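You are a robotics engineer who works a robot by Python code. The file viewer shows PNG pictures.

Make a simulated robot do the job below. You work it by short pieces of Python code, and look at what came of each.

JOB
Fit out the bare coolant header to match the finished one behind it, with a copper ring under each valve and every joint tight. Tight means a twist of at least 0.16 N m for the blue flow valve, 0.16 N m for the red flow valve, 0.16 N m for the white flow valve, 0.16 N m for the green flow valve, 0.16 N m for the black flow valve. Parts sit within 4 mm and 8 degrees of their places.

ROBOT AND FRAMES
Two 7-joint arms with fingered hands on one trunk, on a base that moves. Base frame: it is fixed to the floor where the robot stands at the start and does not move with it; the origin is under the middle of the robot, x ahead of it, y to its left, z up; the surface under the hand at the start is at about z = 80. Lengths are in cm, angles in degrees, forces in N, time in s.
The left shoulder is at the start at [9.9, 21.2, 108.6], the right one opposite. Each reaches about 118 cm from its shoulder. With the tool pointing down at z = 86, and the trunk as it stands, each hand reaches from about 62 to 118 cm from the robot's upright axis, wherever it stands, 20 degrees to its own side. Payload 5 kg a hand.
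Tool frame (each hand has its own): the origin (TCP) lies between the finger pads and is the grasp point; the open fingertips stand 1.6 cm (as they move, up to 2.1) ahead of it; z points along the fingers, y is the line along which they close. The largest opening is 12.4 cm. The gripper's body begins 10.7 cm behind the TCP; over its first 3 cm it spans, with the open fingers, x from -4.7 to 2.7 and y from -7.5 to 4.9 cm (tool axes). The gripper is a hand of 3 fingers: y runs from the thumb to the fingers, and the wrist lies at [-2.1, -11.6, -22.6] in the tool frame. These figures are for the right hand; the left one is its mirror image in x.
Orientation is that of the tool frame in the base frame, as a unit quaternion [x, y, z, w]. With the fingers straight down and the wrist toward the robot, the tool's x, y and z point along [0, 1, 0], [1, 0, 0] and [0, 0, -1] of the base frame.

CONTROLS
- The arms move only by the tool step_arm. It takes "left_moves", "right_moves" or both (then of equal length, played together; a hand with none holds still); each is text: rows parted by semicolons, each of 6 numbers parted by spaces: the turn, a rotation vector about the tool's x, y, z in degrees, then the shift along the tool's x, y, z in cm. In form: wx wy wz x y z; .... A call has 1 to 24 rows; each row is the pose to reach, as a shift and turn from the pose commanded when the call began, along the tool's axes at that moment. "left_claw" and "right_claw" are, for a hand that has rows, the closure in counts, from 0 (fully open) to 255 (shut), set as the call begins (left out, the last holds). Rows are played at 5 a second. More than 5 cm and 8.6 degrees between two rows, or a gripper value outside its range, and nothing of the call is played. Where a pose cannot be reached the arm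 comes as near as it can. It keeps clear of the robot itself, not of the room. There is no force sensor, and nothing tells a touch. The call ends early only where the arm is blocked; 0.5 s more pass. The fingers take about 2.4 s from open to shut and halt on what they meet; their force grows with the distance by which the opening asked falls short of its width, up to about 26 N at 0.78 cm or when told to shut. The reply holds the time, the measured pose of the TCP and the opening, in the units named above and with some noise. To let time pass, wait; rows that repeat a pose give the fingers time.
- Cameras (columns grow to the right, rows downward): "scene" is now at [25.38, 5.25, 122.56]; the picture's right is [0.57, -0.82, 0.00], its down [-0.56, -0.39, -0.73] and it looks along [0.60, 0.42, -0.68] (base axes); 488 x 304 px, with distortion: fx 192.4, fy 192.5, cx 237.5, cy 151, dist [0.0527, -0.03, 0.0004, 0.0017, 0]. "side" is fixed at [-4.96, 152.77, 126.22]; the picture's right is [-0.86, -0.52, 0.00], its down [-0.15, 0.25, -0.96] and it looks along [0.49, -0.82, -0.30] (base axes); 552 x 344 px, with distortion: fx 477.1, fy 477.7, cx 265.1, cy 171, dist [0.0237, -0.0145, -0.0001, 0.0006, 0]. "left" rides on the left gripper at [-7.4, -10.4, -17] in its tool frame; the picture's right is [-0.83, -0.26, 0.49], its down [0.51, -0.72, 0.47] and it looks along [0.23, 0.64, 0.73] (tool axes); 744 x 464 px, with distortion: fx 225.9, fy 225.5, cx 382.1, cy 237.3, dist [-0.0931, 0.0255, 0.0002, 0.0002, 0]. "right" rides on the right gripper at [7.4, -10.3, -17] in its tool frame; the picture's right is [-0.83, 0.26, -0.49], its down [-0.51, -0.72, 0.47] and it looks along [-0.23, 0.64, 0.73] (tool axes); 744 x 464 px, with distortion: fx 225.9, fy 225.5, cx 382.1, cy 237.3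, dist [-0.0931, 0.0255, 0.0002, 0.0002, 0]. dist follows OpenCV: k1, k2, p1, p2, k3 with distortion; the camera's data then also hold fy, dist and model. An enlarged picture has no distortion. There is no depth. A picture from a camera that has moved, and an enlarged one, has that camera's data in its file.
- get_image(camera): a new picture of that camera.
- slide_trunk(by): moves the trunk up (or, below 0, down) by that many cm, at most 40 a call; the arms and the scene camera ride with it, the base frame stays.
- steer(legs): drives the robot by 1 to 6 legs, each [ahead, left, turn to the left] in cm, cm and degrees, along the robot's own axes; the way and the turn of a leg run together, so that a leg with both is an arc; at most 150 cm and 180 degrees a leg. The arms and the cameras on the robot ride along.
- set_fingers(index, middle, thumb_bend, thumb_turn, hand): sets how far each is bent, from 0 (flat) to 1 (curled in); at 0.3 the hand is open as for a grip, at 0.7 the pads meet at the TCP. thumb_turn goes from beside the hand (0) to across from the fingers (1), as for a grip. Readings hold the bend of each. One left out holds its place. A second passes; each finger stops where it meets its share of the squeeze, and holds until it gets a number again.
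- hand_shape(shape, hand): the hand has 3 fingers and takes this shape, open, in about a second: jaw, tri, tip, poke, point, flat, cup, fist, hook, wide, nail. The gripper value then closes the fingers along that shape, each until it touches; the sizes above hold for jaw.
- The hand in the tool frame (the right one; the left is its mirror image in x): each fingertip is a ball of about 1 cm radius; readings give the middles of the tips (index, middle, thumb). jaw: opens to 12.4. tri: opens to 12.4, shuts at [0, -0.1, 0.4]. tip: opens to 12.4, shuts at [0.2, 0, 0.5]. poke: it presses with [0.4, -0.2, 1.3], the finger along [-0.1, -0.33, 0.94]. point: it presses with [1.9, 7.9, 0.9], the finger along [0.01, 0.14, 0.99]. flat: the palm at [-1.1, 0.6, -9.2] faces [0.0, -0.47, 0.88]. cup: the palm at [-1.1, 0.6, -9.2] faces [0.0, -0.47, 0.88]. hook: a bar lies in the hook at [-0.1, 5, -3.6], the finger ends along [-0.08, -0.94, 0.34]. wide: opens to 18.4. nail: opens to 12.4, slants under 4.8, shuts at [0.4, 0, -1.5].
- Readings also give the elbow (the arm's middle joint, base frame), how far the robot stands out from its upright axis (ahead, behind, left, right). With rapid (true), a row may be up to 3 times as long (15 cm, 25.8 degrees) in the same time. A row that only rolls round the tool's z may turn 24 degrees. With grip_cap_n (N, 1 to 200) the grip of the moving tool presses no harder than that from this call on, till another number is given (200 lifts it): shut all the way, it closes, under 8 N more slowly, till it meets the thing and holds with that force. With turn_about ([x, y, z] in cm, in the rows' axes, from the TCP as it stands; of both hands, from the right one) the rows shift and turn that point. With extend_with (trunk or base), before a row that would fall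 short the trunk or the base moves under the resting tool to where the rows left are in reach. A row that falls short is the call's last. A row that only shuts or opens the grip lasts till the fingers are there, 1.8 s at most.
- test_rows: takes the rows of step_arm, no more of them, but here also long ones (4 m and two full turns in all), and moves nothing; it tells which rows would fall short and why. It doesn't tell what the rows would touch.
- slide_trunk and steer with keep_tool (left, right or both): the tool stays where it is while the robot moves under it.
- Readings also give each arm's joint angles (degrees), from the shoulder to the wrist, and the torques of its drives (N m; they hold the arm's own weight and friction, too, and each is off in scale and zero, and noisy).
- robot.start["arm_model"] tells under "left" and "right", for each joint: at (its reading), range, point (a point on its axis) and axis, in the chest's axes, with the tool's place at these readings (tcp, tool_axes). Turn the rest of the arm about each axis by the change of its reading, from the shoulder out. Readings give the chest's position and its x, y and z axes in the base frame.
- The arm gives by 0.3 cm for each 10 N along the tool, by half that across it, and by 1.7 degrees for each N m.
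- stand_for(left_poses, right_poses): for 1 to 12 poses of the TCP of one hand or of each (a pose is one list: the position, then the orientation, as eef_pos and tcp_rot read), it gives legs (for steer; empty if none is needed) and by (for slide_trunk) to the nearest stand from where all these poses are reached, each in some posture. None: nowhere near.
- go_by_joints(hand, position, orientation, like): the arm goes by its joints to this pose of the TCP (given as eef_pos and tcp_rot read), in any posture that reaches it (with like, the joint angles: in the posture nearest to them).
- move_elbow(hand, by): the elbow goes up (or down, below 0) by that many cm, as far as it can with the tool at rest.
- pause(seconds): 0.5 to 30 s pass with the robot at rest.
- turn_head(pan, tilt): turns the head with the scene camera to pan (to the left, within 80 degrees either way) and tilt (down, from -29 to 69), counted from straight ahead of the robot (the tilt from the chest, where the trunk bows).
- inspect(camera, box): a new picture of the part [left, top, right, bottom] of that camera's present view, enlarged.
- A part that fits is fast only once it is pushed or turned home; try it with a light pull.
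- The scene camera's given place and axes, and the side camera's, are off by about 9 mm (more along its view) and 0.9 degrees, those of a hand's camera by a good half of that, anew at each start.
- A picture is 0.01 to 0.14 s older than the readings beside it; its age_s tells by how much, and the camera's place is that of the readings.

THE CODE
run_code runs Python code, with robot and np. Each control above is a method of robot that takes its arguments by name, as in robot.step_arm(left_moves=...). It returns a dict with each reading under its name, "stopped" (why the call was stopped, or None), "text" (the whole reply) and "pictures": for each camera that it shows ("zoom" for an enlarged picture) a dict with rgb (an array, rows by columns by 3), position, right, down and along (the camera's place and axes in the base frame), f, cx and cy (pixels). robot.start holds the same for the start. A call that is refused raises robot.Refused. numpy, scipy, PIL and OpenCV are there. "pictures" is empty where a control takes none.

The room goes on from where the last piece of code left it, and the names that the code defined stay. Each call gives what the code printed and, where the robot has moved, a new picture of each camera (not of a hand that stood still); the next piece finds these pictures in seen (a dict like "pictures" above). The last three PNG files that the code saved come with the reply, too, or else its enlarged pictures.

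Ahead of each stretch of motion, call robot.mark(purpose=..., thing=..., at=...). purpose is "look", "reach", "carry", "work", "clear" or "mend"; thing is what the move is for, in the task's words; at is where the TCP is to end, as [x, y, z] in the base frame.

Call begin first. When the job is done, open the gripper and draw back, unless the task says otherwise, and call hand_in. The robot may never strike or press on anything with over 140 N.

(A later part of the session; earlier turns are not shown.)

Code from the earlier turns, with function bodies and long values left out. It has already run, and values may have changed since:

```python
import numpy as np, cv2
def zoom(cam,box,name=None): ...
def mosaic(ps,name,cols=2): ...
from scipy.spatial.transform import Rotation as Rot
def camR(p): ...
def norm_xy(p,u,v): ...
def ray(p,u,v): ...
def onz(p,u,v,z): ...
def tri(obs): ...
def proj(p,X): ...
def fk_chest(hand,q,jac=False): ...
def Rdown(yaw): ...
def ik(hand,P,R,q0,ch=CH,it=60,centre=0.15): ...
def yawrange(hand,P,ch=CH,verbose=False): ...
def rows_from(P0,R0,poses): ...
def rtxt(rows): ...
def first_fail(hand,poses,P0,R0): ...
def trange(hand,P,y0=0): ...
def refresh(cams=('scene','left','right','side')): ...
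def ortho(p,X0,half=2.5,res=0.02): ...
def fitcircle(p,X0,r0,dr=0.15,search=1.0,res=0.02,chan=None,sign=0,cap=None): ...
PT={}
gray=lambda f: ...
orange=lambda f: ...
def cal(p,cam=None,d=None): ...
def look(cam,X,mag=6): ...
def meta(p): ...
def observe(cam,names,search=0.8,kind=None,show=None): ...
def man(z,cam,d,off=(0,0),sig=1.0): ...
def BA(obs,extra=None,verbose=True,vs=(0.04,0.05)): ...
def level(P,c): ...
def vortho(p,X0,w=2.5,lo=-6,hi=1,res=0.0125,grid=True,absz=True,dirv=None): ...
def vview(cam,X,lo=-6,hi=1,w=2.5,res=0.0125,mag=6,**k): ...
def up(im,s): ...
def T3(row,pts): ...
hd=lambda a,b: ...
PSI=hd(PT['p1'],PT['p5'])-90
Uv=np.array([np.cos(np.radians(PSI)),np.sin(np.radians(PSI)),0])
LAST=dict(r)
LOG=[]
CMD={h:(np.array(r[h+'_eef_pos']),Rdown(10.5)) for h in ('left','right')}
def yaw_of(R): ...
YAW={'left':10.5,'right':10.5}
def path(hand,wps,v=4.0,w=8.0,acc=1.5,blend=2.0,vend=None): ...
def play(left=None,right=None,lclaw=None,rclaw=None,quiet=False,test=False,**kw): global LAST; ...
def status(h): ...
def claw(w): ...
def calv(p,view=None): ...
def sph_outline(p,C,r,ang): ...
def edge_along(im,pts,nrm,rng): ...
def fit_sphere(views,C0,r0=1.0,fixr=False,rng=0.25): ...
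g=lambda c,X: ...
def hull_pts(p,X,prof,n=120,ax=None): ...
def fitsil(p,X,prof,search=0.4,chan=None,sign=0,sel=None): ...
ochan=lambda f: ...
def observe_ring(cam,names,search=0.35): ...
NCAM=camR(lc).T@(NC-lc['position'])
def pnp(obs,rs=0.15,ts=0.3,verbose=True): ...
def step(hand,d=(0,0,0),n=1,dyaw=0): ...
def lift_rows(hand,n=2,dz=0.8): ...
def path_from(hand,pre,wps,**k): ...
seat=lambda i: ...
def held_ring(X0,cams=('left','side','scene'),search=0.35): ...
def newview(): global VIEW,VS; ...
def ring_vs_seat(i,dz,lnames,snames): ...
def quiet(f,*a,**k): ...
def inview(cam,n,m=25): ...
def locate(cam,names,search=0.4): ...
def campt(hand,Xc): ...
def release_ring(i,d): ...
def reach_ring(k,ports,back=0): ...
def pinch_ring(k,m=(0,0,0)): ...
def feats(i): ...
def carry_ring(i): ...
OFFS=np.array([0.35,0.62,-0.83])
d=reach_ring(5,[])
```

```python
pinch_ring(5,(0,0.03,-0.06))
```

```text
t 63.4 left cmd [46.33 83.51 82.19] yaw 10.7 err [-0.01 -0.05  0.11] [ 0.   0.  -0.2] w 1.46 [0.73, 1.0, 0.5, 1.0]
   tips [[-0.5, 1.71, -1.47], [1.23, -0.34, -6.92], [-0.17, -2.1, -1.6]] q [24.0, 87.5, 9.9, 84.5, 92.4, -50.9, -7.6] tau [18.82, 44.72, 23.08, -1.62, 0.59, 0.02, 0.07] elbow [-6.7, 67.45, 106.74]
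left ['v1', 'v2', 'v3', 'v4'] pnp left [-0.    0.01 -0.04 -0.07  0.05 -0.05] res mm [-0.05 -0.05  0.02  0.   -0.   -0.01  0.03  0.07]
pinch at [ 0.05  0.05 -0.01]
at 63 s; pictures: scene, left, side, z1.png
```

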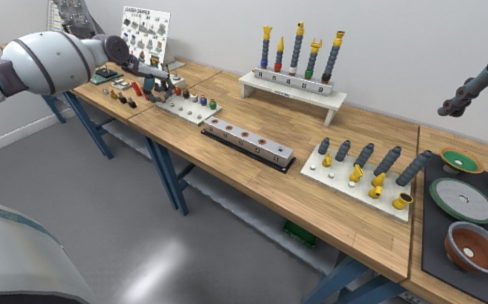

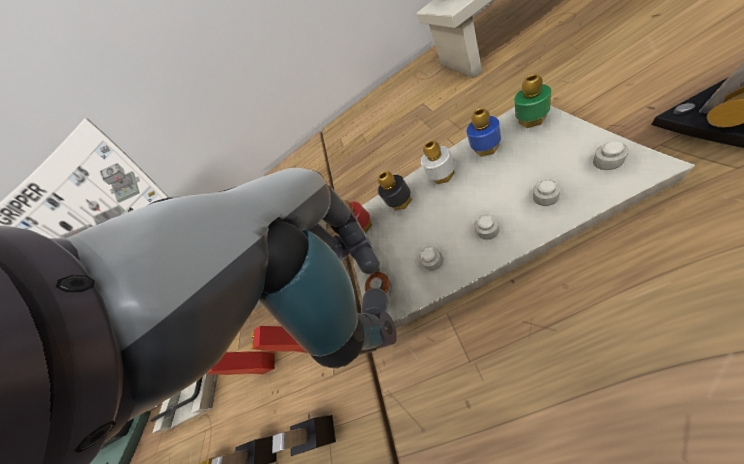

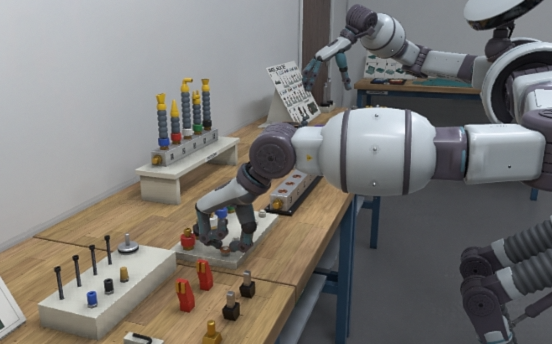

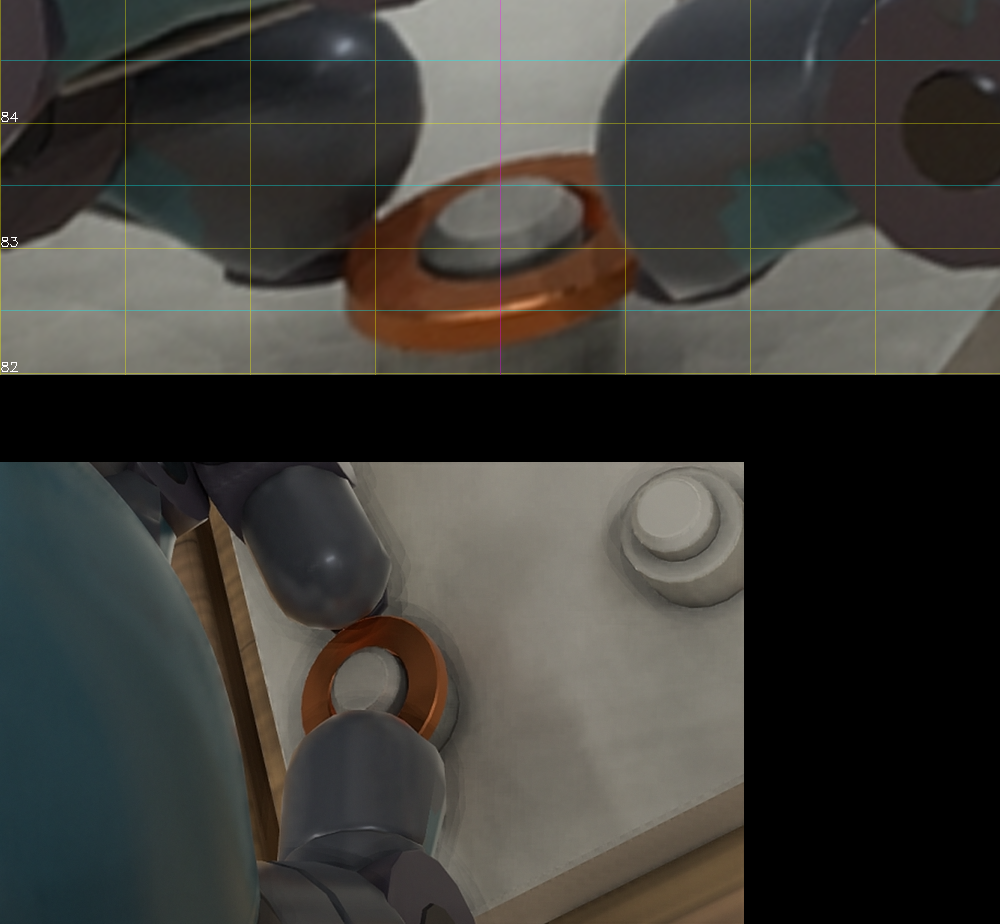

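```python
i=5;c=CMD['left'][0];t=seat(i)+OFFS
tr=path_from('left',lift_rows('left'),[(np.r_[c[:2],t[2]+2.5],PSI),(t+[0,0,2.5],PSI),(t+[0,0,0.7],PSI)],v=4,vend=0.7)
print(len(tr));
r=robot.test_rows(left_moves=rtxt(rows_from(*CMD['left'],[(p[:3],Rdown(p[3])) for p in tr[::2]+tr[-1:]])));print(r['text'])
if 'every row' in r['text']:
    robot.mark(purpose='carry',thing='copper ring',at=list(t))
    play(tr)
    d=ring_vs_seat(5,0.85,*feats(5))
```

```text
21
every row is in reach
left fingertips at the last pose, as now bent (base frame): [[56.9, 28.0, 86.3], [54.6, 29.3, 91.8], [53.1, 27.6, 86.5]]
t 67.9 left cmd [55.1  28.22 84.87] yaw 10.7 err [-0.07  0.02 -0.01] [ 0.07  0.09 -0.2 ] w 1.45 [0.73, 1.0, 0.5, 1.0]
   tips [[-0.44, 1.59, -1.32], [1.23, -0.34, -6.92], [-0.31, -2.15, -1.63]] q [-10.9, 132.7, 36.9, 130.5, 56.7, -52.1, 92.9] tau [31.82, 12.93, 18.65, -5.32, -0.56, -0.6, 0.1] elbow [19.43, 57.86, 129.94]
left ['h1', 'h2', 'h3', 's3'] pnp left [ 0.01  0.01 -0.05 -0.12  0.01 -0.07] res mm [-0.01  0.03 -0.04 -0.01  0.01 -0.02  0.03  0.01]
scene ['h1', 'h2', 'h3', 'h4', 'h5', 'v1', 'v3', 'v5'] pnp scene [-0.02  0.01 -0.02 -0.06 -0.01 -0.02] res mm [ 0.02 -0.04  0.    0.07 -0.03  0.03 -0.05 -0.05  0.07 -0.04 -0.11  0.13  0.12  0.02 -0.01 -0.12]
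ring - seat [-0.04  0.3   0.75] [0.01, 0.01, 0.02]
at 68 s; pictures: scene, left, side, z1.png
```

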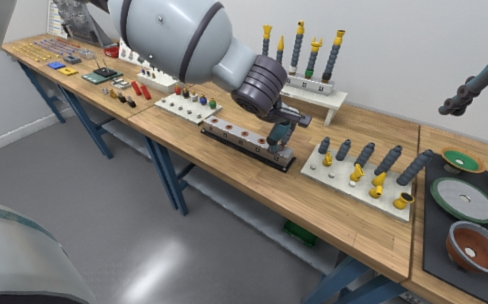

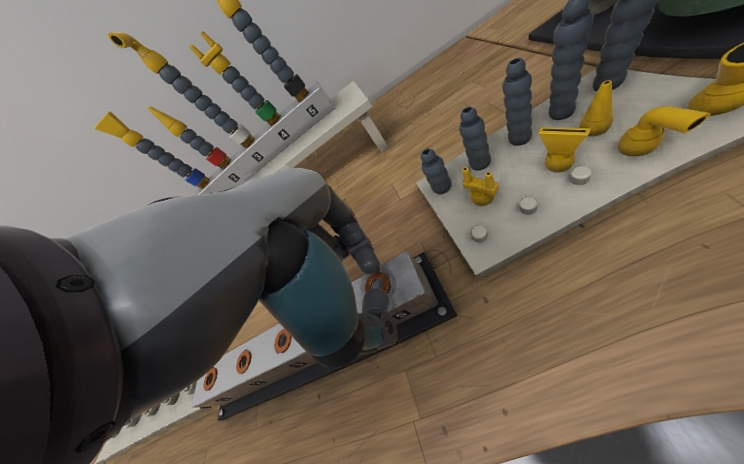

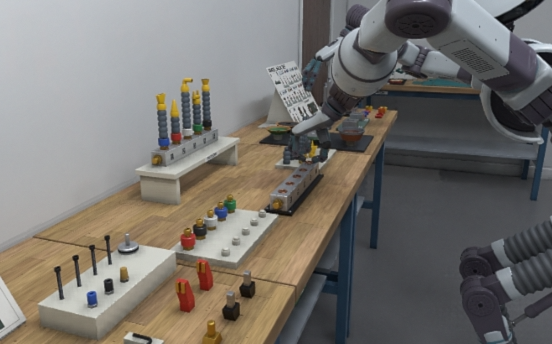

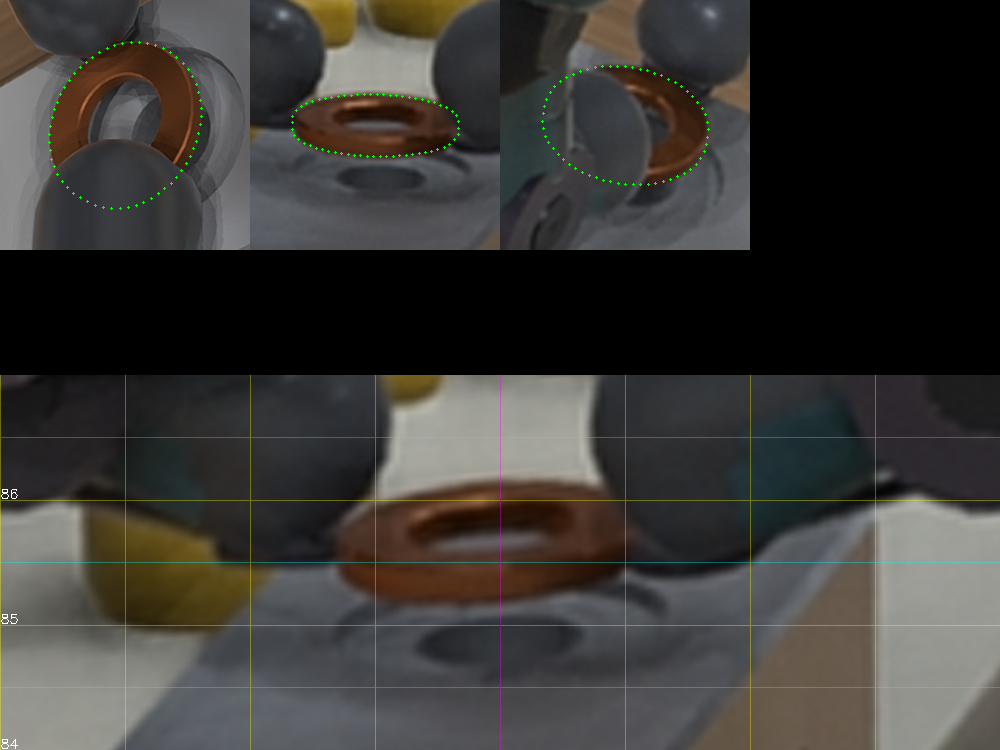

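```python
c=CMD['left'][0];m=np.array([0.0,-0.27,-0.68])
play(path('left',[(c+m*[1,1,0.45],PSI),(c+m,PSI)],v=0.5))
d=ring_vs_seat(5,0.15,*feats(5))
```

```text
t 68.9 left cmd [55.1  27.95 84.19] yaw 10.7 err [ 0.1  -0.12  0.16] [ 0.   0.  -0.2] w 1.47 [0.73, 1.0, 0.5, 1.0]
   tips [[-0.44, 1.59, -1.32], [1.23, -0.34, -6.92], [-0.31, -2.15, -1.63]] q [-11.8, 133.0, 37.1, 130.6, 55.6, -52.1, 94.0] tau [30.75, 13.6, 17.09, -6.24, -0.45, -0.73, 0.07] elbow [19.57, 57.81, 129.62]
left ['h1', 'h2', 'h3', 's3'] pnp left [ 0.01  0.02 -0.11  0.   -0.03  0.09] res mm [-0.07  0.05  0.01 -0.07  0.   -0.01  0.06  0.02]
scene ['h1', 'h2', 'h3', 'h4', 'h5', 'v1', 'v3', 'v5'] pnp scene [-0.01  0.01 -0.01 -0.04 -0.01 -0.03] res mm [ 0.01 -0.04  0.    0.06 -0.01  0.03 -0.08 -0.07  0.07 -0.01 -0.09  0.07  0.14  0.06 -0.03 -0.12]
ring - seat [-0.03 -0.05  0.16] [0.01, 0.01, 0.0]
at 69 s; pictures: scene, left, side, z1.png
```

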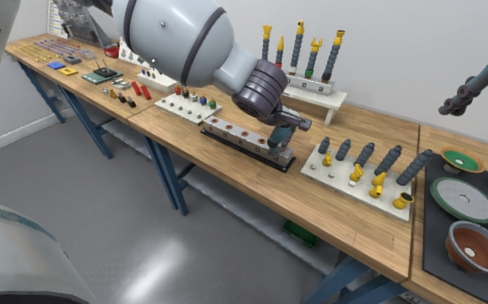

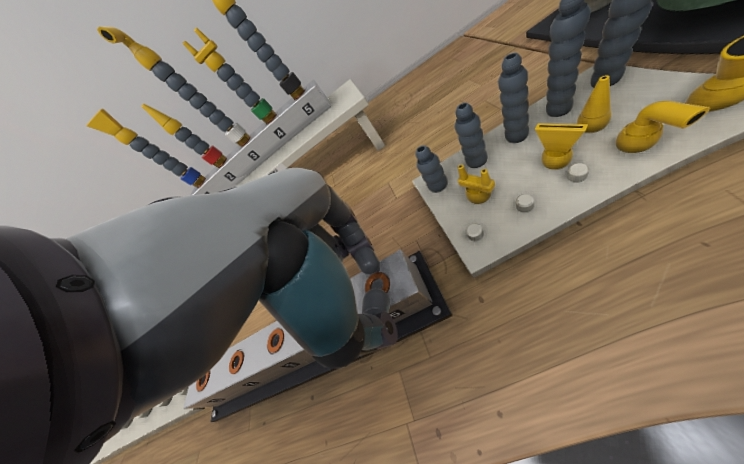

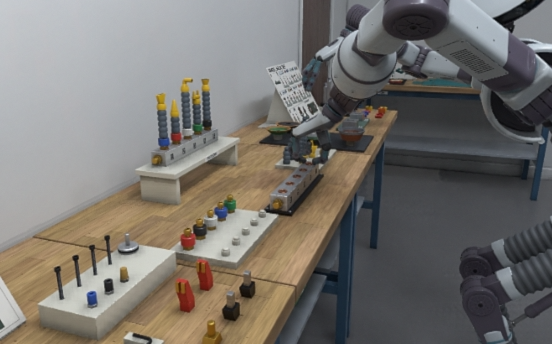

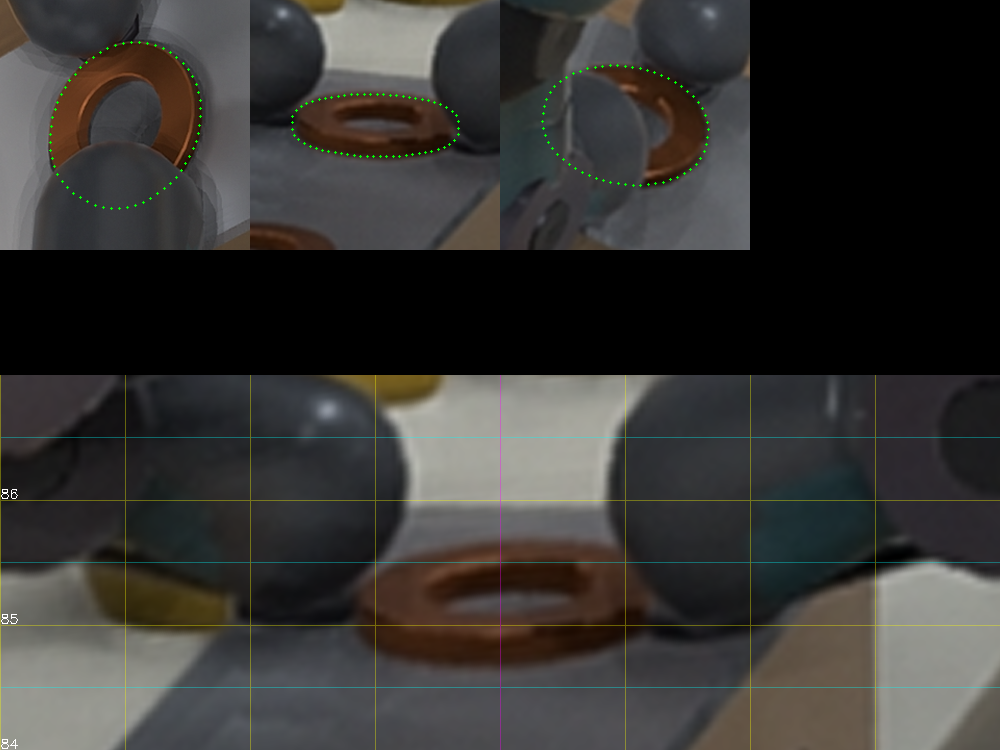

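```python
play(step('left',(0.11,0.07,-0.02),1),quiet=True)
robot.mark(purpose='clear',thing='copper ring',at=list(CMD['left'][0]+[0,0,2]))
play(step('left',(0,0,0),1),lclaw=claw(3.3))
d=ring_vs_seat(5,0.05,*feats(5))
NZ0={'twin':np.array([63.3,16.3,84]),'flat':np.array([65.2,6.1,84]),'cone':np.array([66.2,1.0,84]),'elbow':np.array([61.7,2.8,84]),'flare':np.array([62.6,-2.3,84])}
NZL={n:calv(look('left',X,5)) for n,X in NZ0.items()}
mosaic(list(NZL.values()),'z2.png',2)
```

```text
t 71.0 left cmd [55.21 28.02 84.17] yaw 10.7 err [ 0.06 -0.14  0.13] [ 0.07  0.09 -0.2 ] w 3.94 [0.7, 0.93, 0.48, 1.0]
   tips [[-0.4, 2.66, -1.51], [1.24, -0.56, -5.72], [-0.16, -3.12, -1.72]] q [-11.9, 133.1, 37.1, 130.4, 55.6, -52.1, 93.9] tau [31.22, 13.77, 18.0, -4.97, -0.55, -0.7, 0.17] elbow [19.77, 57.54, 129.27]
left ['h1', 'h2', 'h3', 's3'] pnp left [ 0.01  0.   -0.05 -0.07 -0.1   0.08] res mm [-0.05 -0.01  0.02 -0.03 -0.    0.01  0.04  0.02]
scene ['h1', 'h2', 'h3', 'h4', 'h5', 'v1', 'v3', 'v5'] pnp scene [-0.01  0.01 -0.01 -0.05 -0.01 -0.03] res mm [ 0.02 -0.06 -0.    0.06 -0.01  0.04 -0.09 -0.05  0.08 -0.02 -0.09  0.05  0.08  0.1  -0.   -0.13]
ring - seat [-0.01 -0.05  0.07] [0.01, 0.02, 0.02]
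at 71 s; pictures: scene, left, side, z1.png, z2.png
```

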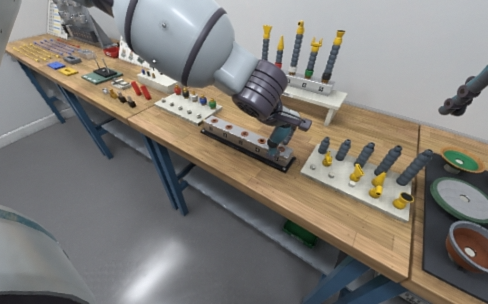

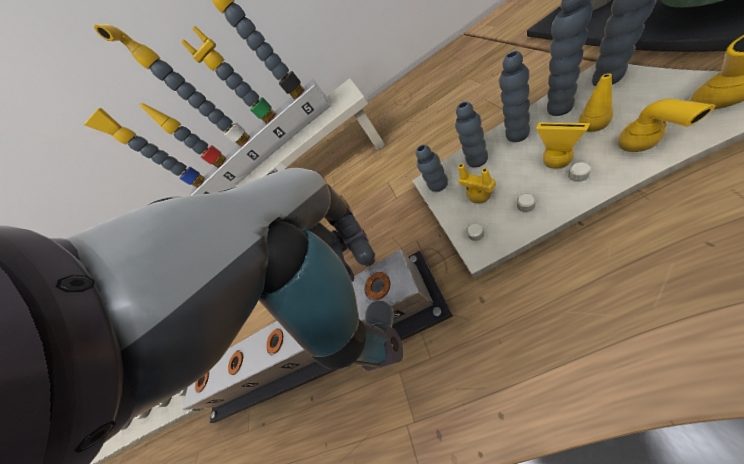

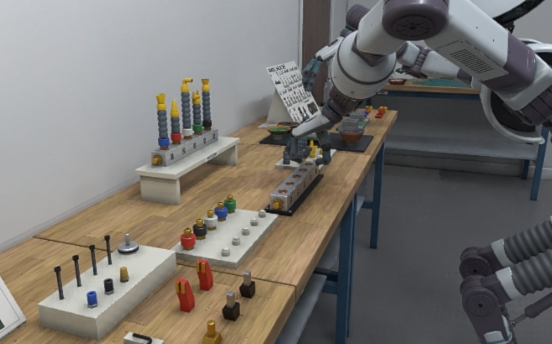

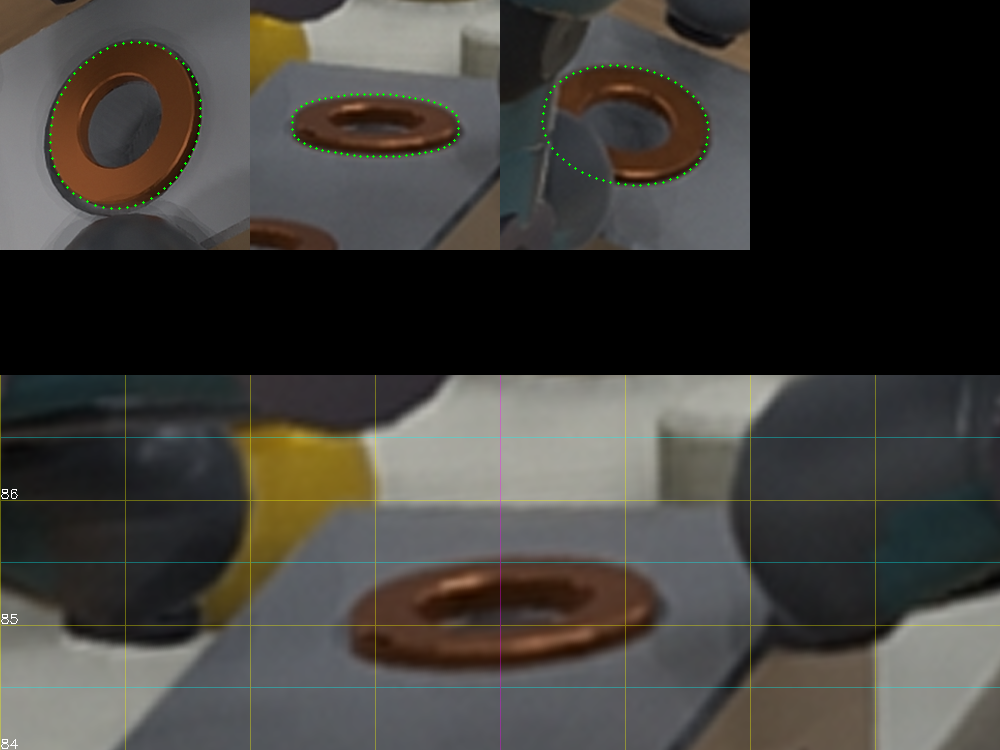

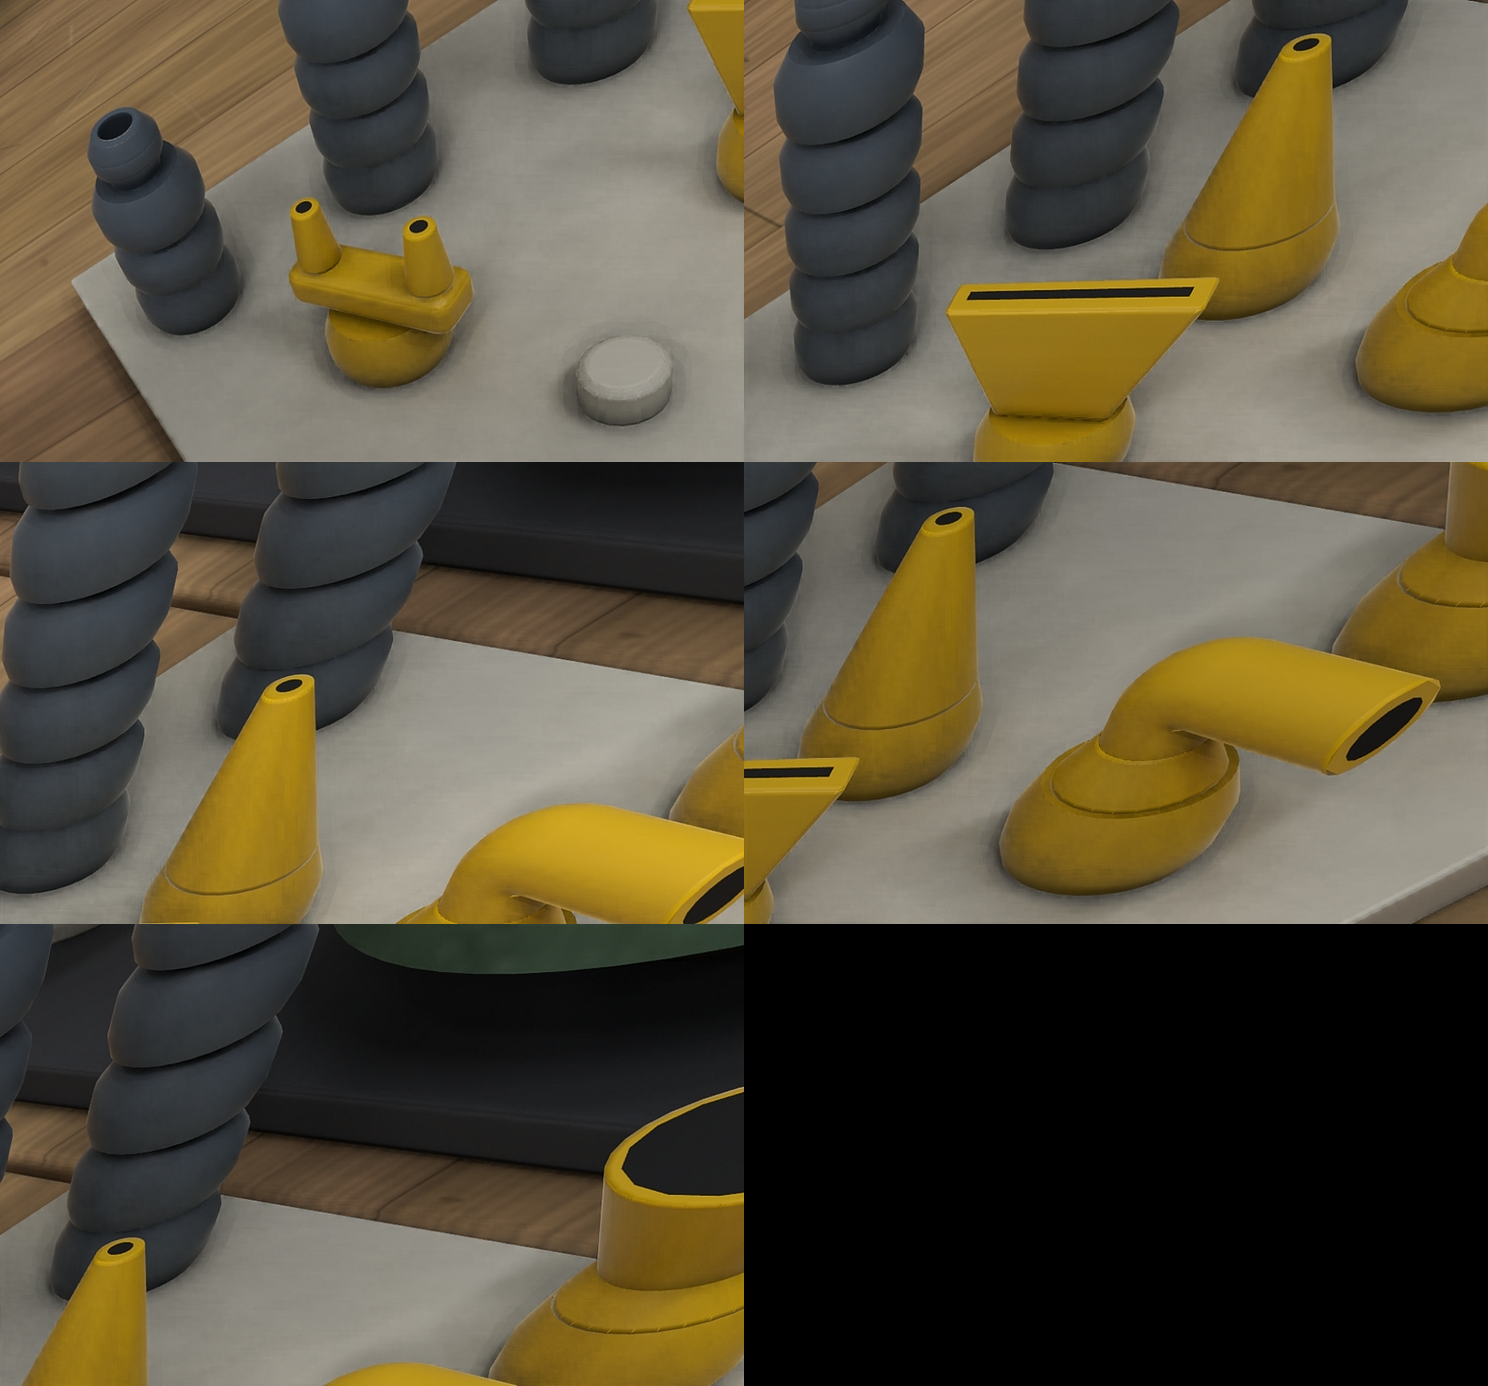

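```python
PT['s5']=seat(5)+d
NZOBS={'ta':[(NZL['twin'],304,207)],'tb':[(NZL['twin'],418,226)],'fa':[(NZL['flat'],968-744,296)],'fb':[(NZL['flat'],1193-744,291)],
       'cone':[(NZL['flat'],1306-744,44)],'em':[(NZL['elbow'],1384-744,730-462)]}
# pose = x y z of a pivot point, yaw, tilt about tool x, tilt about tool y
PIV={'left':np.zeros(3),'right':np.zeros(3)}
ST={h:np.r_[CMD[h][0],YAW[h],0,0] for h in CMD}
def Rof(s): return Rdown(s[3])@Rot.from_rotvec(np.radians([s[4],s[5],0])).as_matrix()
def tcp(h,s): R=Rof(s);return s[:3]-R@PIV[h],R
def setpiv(h,p):
    P,R=tcp(h,ST[h]);PIV[h]=np.array(p,float);ST[h]=np.r_[P+R@PIV[h],ST[h][3:]]
def W(h,p=None,yaw=None,tilt=None,d=None,base=None):
    s=(ST[h] if base is None else base).copy()
    if p is not None: s[:3]=p
    if d is not None: s[:3]+=d
    if yaw is not None: s[3]=yaw
    if tilt is not None: s[4:]=tilt
    return s
def path(hand,wps,v=4.0,w=8.0,acc=1.5,blend=2.0,vend=None,start=None):
    pts=[ST[hand] if start is None else start]+list(wps)
    sc=np.array([1,1,1,v/w,v/w,v/w]);Q=[p*sc for p in pts]
    nrm=lambda d:np.maximum(np.linalg.norm(d[...,:3],axis=-1),np.linalg.norm(d[...,3:],axis=-1))
    dense=[Q[0]]
    for i in range(1,len(Q)):
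        if i<len(Q)-1:
            l0,l1=nrm(Q[i]-Q[i-1]),nrm(Q[i+1]-Q[i]);b=min(blend,l0*.45,l1*.45)
            a_=Q[i]+(Q[i-1]-Q[i])*b/max(l0,1e-9);c_=Q[i]+(Q[i+1]-Q[i])*b/max(l1,1e-9)
            dense+=[(1-t)**2*a_+2*t*(1-t)*Q[i]+t*t*c_ for t in np.linspace(0,1,9)]
        else: dense.append(Q[i])
    D_=np.array(dense);s=np.r_[0,np.cumsum(nrm(np.diff(D_,axis=0))+1e-9)];Lt=s[-1]
    for n in range(1,300):
        k=np.arange(n);sp=np.minimum(v,np.minimum(acc*(k+0.7),(acc if vend is None else vend)*(n-k-0.3)))
        if sp.sum()>=Lt: break
    ss=np.cumsum(sp)/sp.sum()*Lt
    return [np.array([np.interp(x,s,D_[:,j]) for j in range(6)])/sc for x in ss]
def rows_of(h,t,s0):
    R0=Rof(s0);out=[];prev=np.zeros(3)
    for s in t:
        w=np.degrees(Rot.from_matrix(R0.T@Rof(s)).as_rotvec());n=np.linalg.norm(w)
        if n>1e-6:
            alt=w*(1-360/n)
            if np.linalg.norm(alt-prev)<np.linalg.norm(w-prev): w=alt
        prev=w;out.append(np.r_[w,R0.T@(s[:3]-s0[:3])])
    return out
def play(left=None,right=None,lclaw=None,rclaw=None,quiet=False,**kw):
    global LAST
    tr={h:list(t) for h,t in (('left',left),('right',right)) if t is not None}
    n=max(len(t) for t in tr.values())
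    for t in tr.values(): t+= [t[-1]]*(n-len(t))
    for i0 in range(0,n,24):
        a=dict(kw)
        for h,t in tr.items():
            if len(tr)==1 and np.abs(PIV[h]).max()>0:
                a[h+'_moves']=rtxt(rows_of(h,t[i0:i0+24],ST[h]));a['turn_about']=[float(x) for x in PIV[h]]
            else: a[h+'_moves']=rtxt(rows_from(*tcp(h,ST[h]),[tcp(h,s) for s in t[i0:i0+24]]))
        if lclaw is not None: a['left_claw']=int(lclaw)
        if rclaw is not None: a['right_claw']=int(rclaw)
        r=robot.step_arm(**a);LAST=r
        for h,t in tr.items():
            ST[h]=t[min(i0+23,n-1)].copy();CMD[h]=tcp(h,ST[h]);YAW[h]=ST[h][3]
            LOG.append((h,ST[h].copy(),{k[len(h)+1:]:v for k,v in r.items() if k.startswith(h+'_')},r['t']))
        if r['stopped'] or 'short' in r['text']: print('!!',r['stopped'],r['text']);raise RuntimeError('stopped')
    if not quiet:
        for h in tr: status(h)
    return r
def test(h,t):
    t=list(t);k=max(1,int(np.ceil(len(t)/23)));t=t[k-1::k]+t[-1:]
    r=robot.test_rows(**{h+'_moves':rtxt(rows_from(*tcp(h,ST[h]),[tcp(h,s) for s in t]))});ok='every row' in r['text']
    if not ok: print(r['text'])
    return ok
def step(h,d=(0,0,0),n=1): return [W(h,d=np.array(d,float))]*n
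# where the true tool is, from the hand camera: nail centre and its tool coordinates at calibration
lc0=None
vb=PT['v2'];t=np.r_[vb[:2],92.0]
robot.mark(purpose='reach',thing='blue flow valve',at=[vb[0],vb[1],84.0])
play(path('left',[W('left',d=[0,0,4]),W('left',p=t+[0,-8,0.5]),W('left',p=t)]))
r=robot.hand_shape(shape='jaw',hand='left');LAST=r;status('left')
```

```text
t 74.5 left cmd [57.2  69.43 92.  ] yaw 10.7 err [ 0.03 -0.02  0.03] [-0.09  0.07 -0.2 ] w 3.51 [0.7, 0.93, 0.5, 1.0]
   tips [[-0.4, 2.66, -1.51], [1.24, -0.56, -5.72], [-0.33, -2.74, -1.7]] q [4.6, 107.6, 24.7, 93.6, 95.5, -45.1, 15.2] tau [27.54, 33.92, 22.97, -6.15, 0.29, 0.37, 0.18] elbow [1.57, 66.54, 120.7]
t 75.4 left cmd [57.2  69.43 92.  ] yaw 10.7 err [ 0.05 -0.01  0.07] [ 0.   0.  -0.2] w 11.33 [0.3, 0.35, 0.34, 0.98]
   tips [[-0.85, 6.99, 0.37], [1.55, 6.29, 0.55], [-0.12, -7.21, 0.29]] q [4.7, 107.7, 24.7, 93.6, 95.4, -45.2, 15.2] tau [27.71, 33.14, 22.27, -6.04, 0.34, 0.47, 0.13] elbow [1.57, 66.54, 120.7]
at 76 s; pictures: scene, left, side
```

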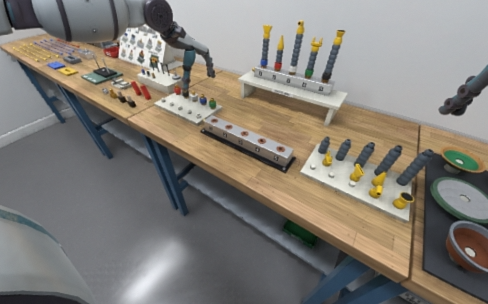

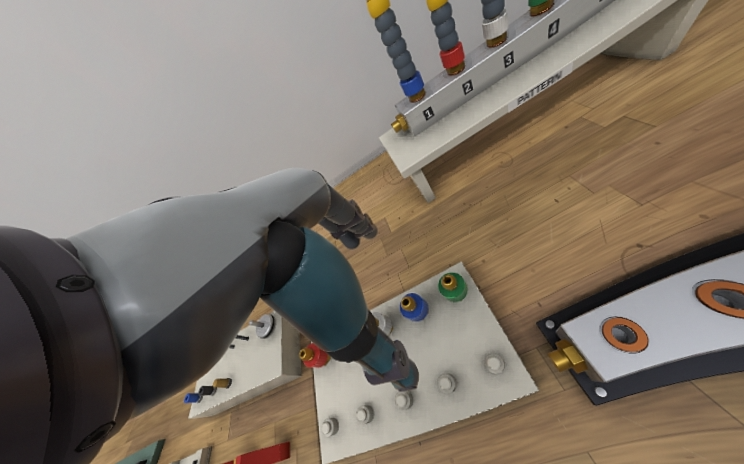

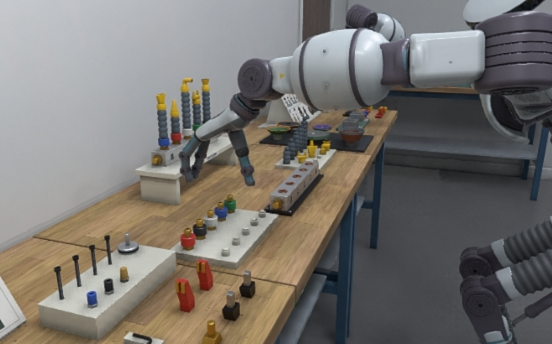

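```python
TN={'left':np.array([0.29,-0.02,0.535])};HC={'left':NCAM}
def truepiv(h):
    R=Rot.from_quat(LAST[h+'_tcp_rot']).as_matrix()
    return campt(h,HC[h])+R@(TN[h]+PIV[h])
setpiv('left',[0.33,0.1,0.45])
newview();locate('left',['v1','v2','v5','s1'])
err=truepiv('left')-ST['left'][:3];print('true - cmd',err)
COL=2.5   # collar middle below the ball top
tg=PT['v2']-[0,0,COL]-err
play(path('left',[W('left',p=np.r_[tg[:2],ST['left'][2]-1.5]),W('left',p=tg)],v=1.3,acc=0.7),lclaw=claw(4.8))
newview();locate('left',['v1','v2','s1'])
print('pivot - collar',truepiv('left')-(PT['v2']-[0,0,COL]))
X=PT['v2']-[0,0,COL]
mosaic([vortho(calv(look('side',X)),X,5,-2.5,4,0.01,dirv=-Uv),look('left',X,5),up(look('scene',X)['rgb'],1.5)],'z1.png',2)
```

```text
left ['v1', 'v2', 'v5', 's1'] pnp left [ 0.01 -0.01  0.01 -0.07  0.04  0.24] res mm [ 0.08 -0.03 -0.06  0.06 -0.   -0.02 -0.02  0.  ]
true - cmd [-0.2   0.12  0.24]
t 84.5 left cmd [57.37 68.97 83.86] yaw 10.7 err [ 0.05 -0.05  0.09] [ 0.07  0.09 -0.2 ] w 4.83 [0.55, 0.54, 0.55, 1.0]
   tips [[-0.84, 3.27, 0.49], [1.45, 3.4, 0.48], [-0.02, -3.46, 0.4]] q [-2.4, 108.2, 22.8, 94.7, 91.3, -36.5, 19.4] tau [27.66, 30.54, 22.41, -5.77, 0.28, 0.34, 0.18] elbow [3.2, 66.77, 119.37]
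left ['v1', 'v2', 's1'] pnp left [-0.01 -0.01 -0.03 -0.03 -0.1   0.04] res mm [ 0.01 -0.01 -0.02  0.06  0.   -0.05]
pivot - collar [-0.03 -0.16  0.02]
at 84 s; pictures: scene, left, side, z1.png
```

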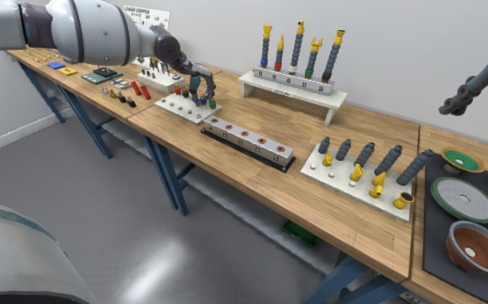

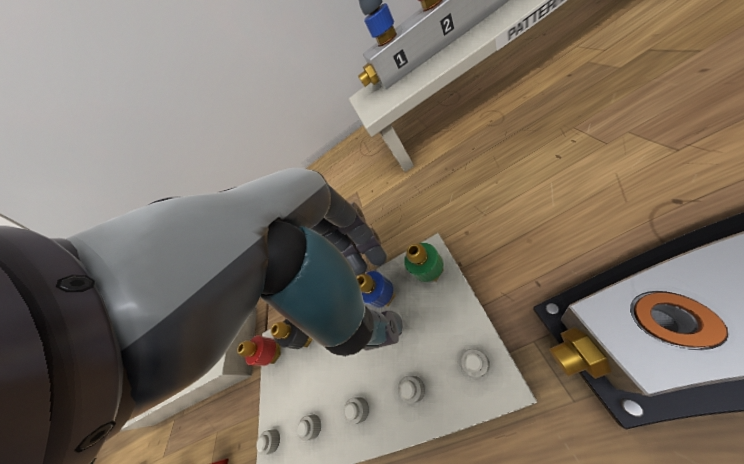

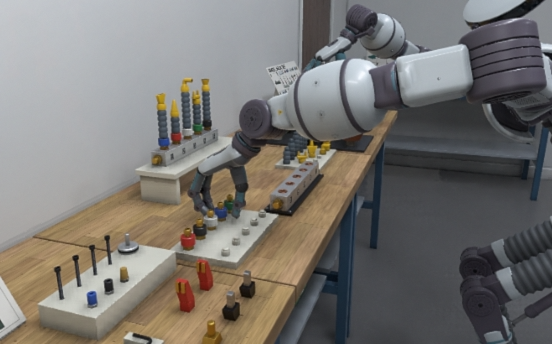

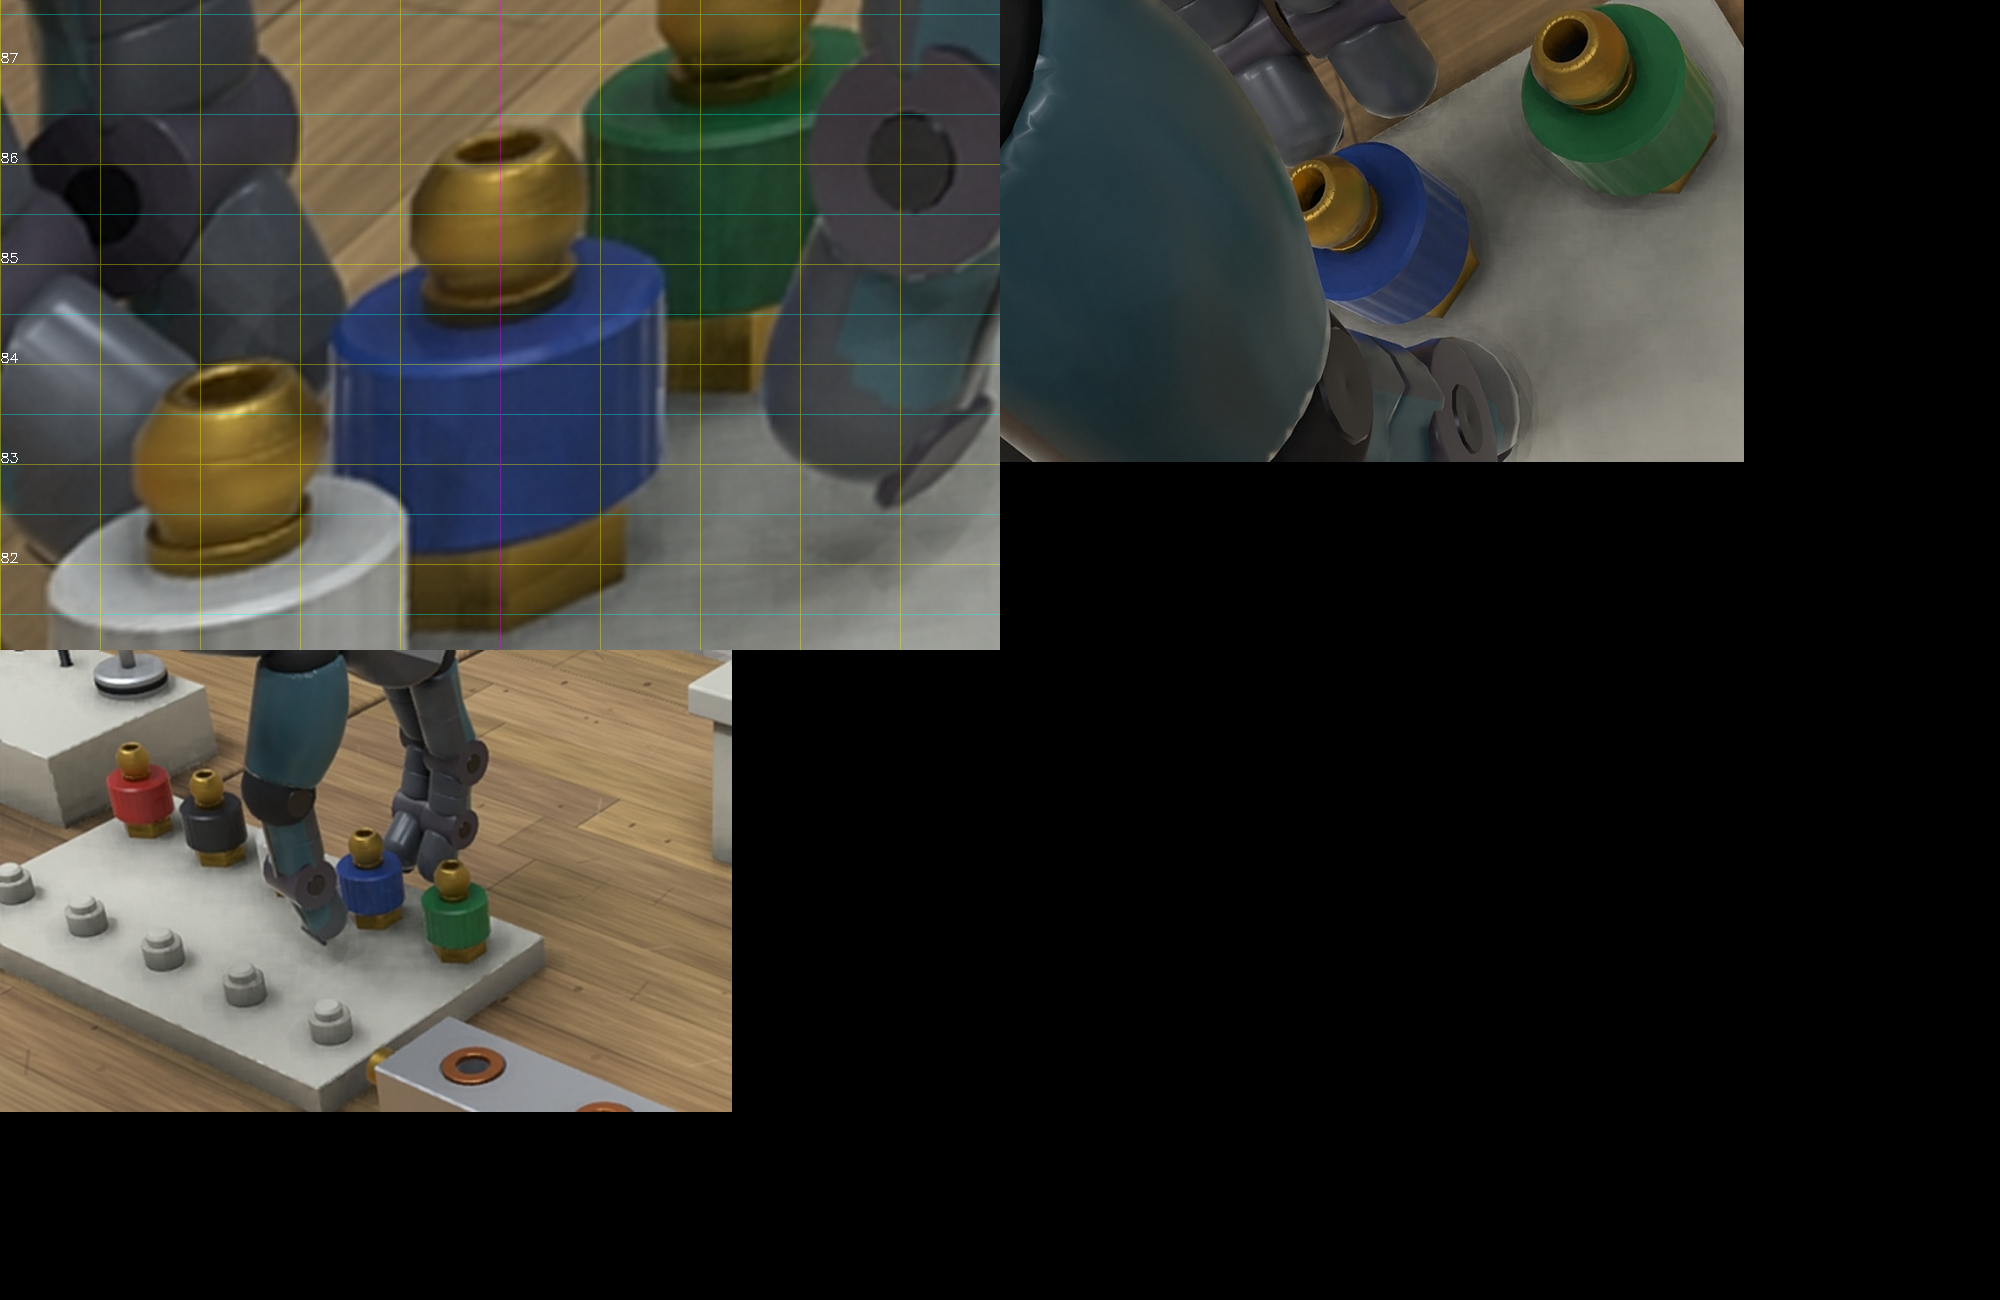

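```python
play(step('left',(0.02,0.14,0),6),lclaw=255,grip_cap_n=14)
newview();locate('left',['v1','v5','s1'])
print('pivot - collar',truepiv('left')-(PT['v2']-[0,0,COL]))
X=PT['v2']-[0,0,COL]
mosaic([vortho(calv(look('side',X)),X,4,-2.5,4,0.0125,dirv=-Uv),look('left',X,5),vortho(calv(look('scene',X)),X,4,-2.5,4,0.0125)],'z1.png',2)
```

```text
t 86.2 left cmd [57.39 69.11 83.86] yaw 10.7 err [ 0.03 -0.07 -0.07] [ 0.   0.  -0.2] w 2.4 [0.64, 0.64, 0.61, 1.0]
   tips [[-0.82, 2.03, 0.4], [1.62, 1.88, 0.48], [0.02, -2.2, 0.28]] q [-2.5, 108.2, 22.8, 94.5, 91.4, -36.4, 19.2] tau [27.69, 30.58, 21.77, -6.07, 0.27, 0.34, 0.27] elbow [3.2, 66.77, 119.37]
left ['v1', 'v5', 's1'] pnp left [-0.01 -0.06  0.01 -0.14  0.12  0.15] res mm [ 0.09 -0.04 -0.04  0.02 -0.04  0.01]
pivot - collar [ 0.01  0.   -0.05]
at 86 s; pictures: scene, left, side, z1.png
```

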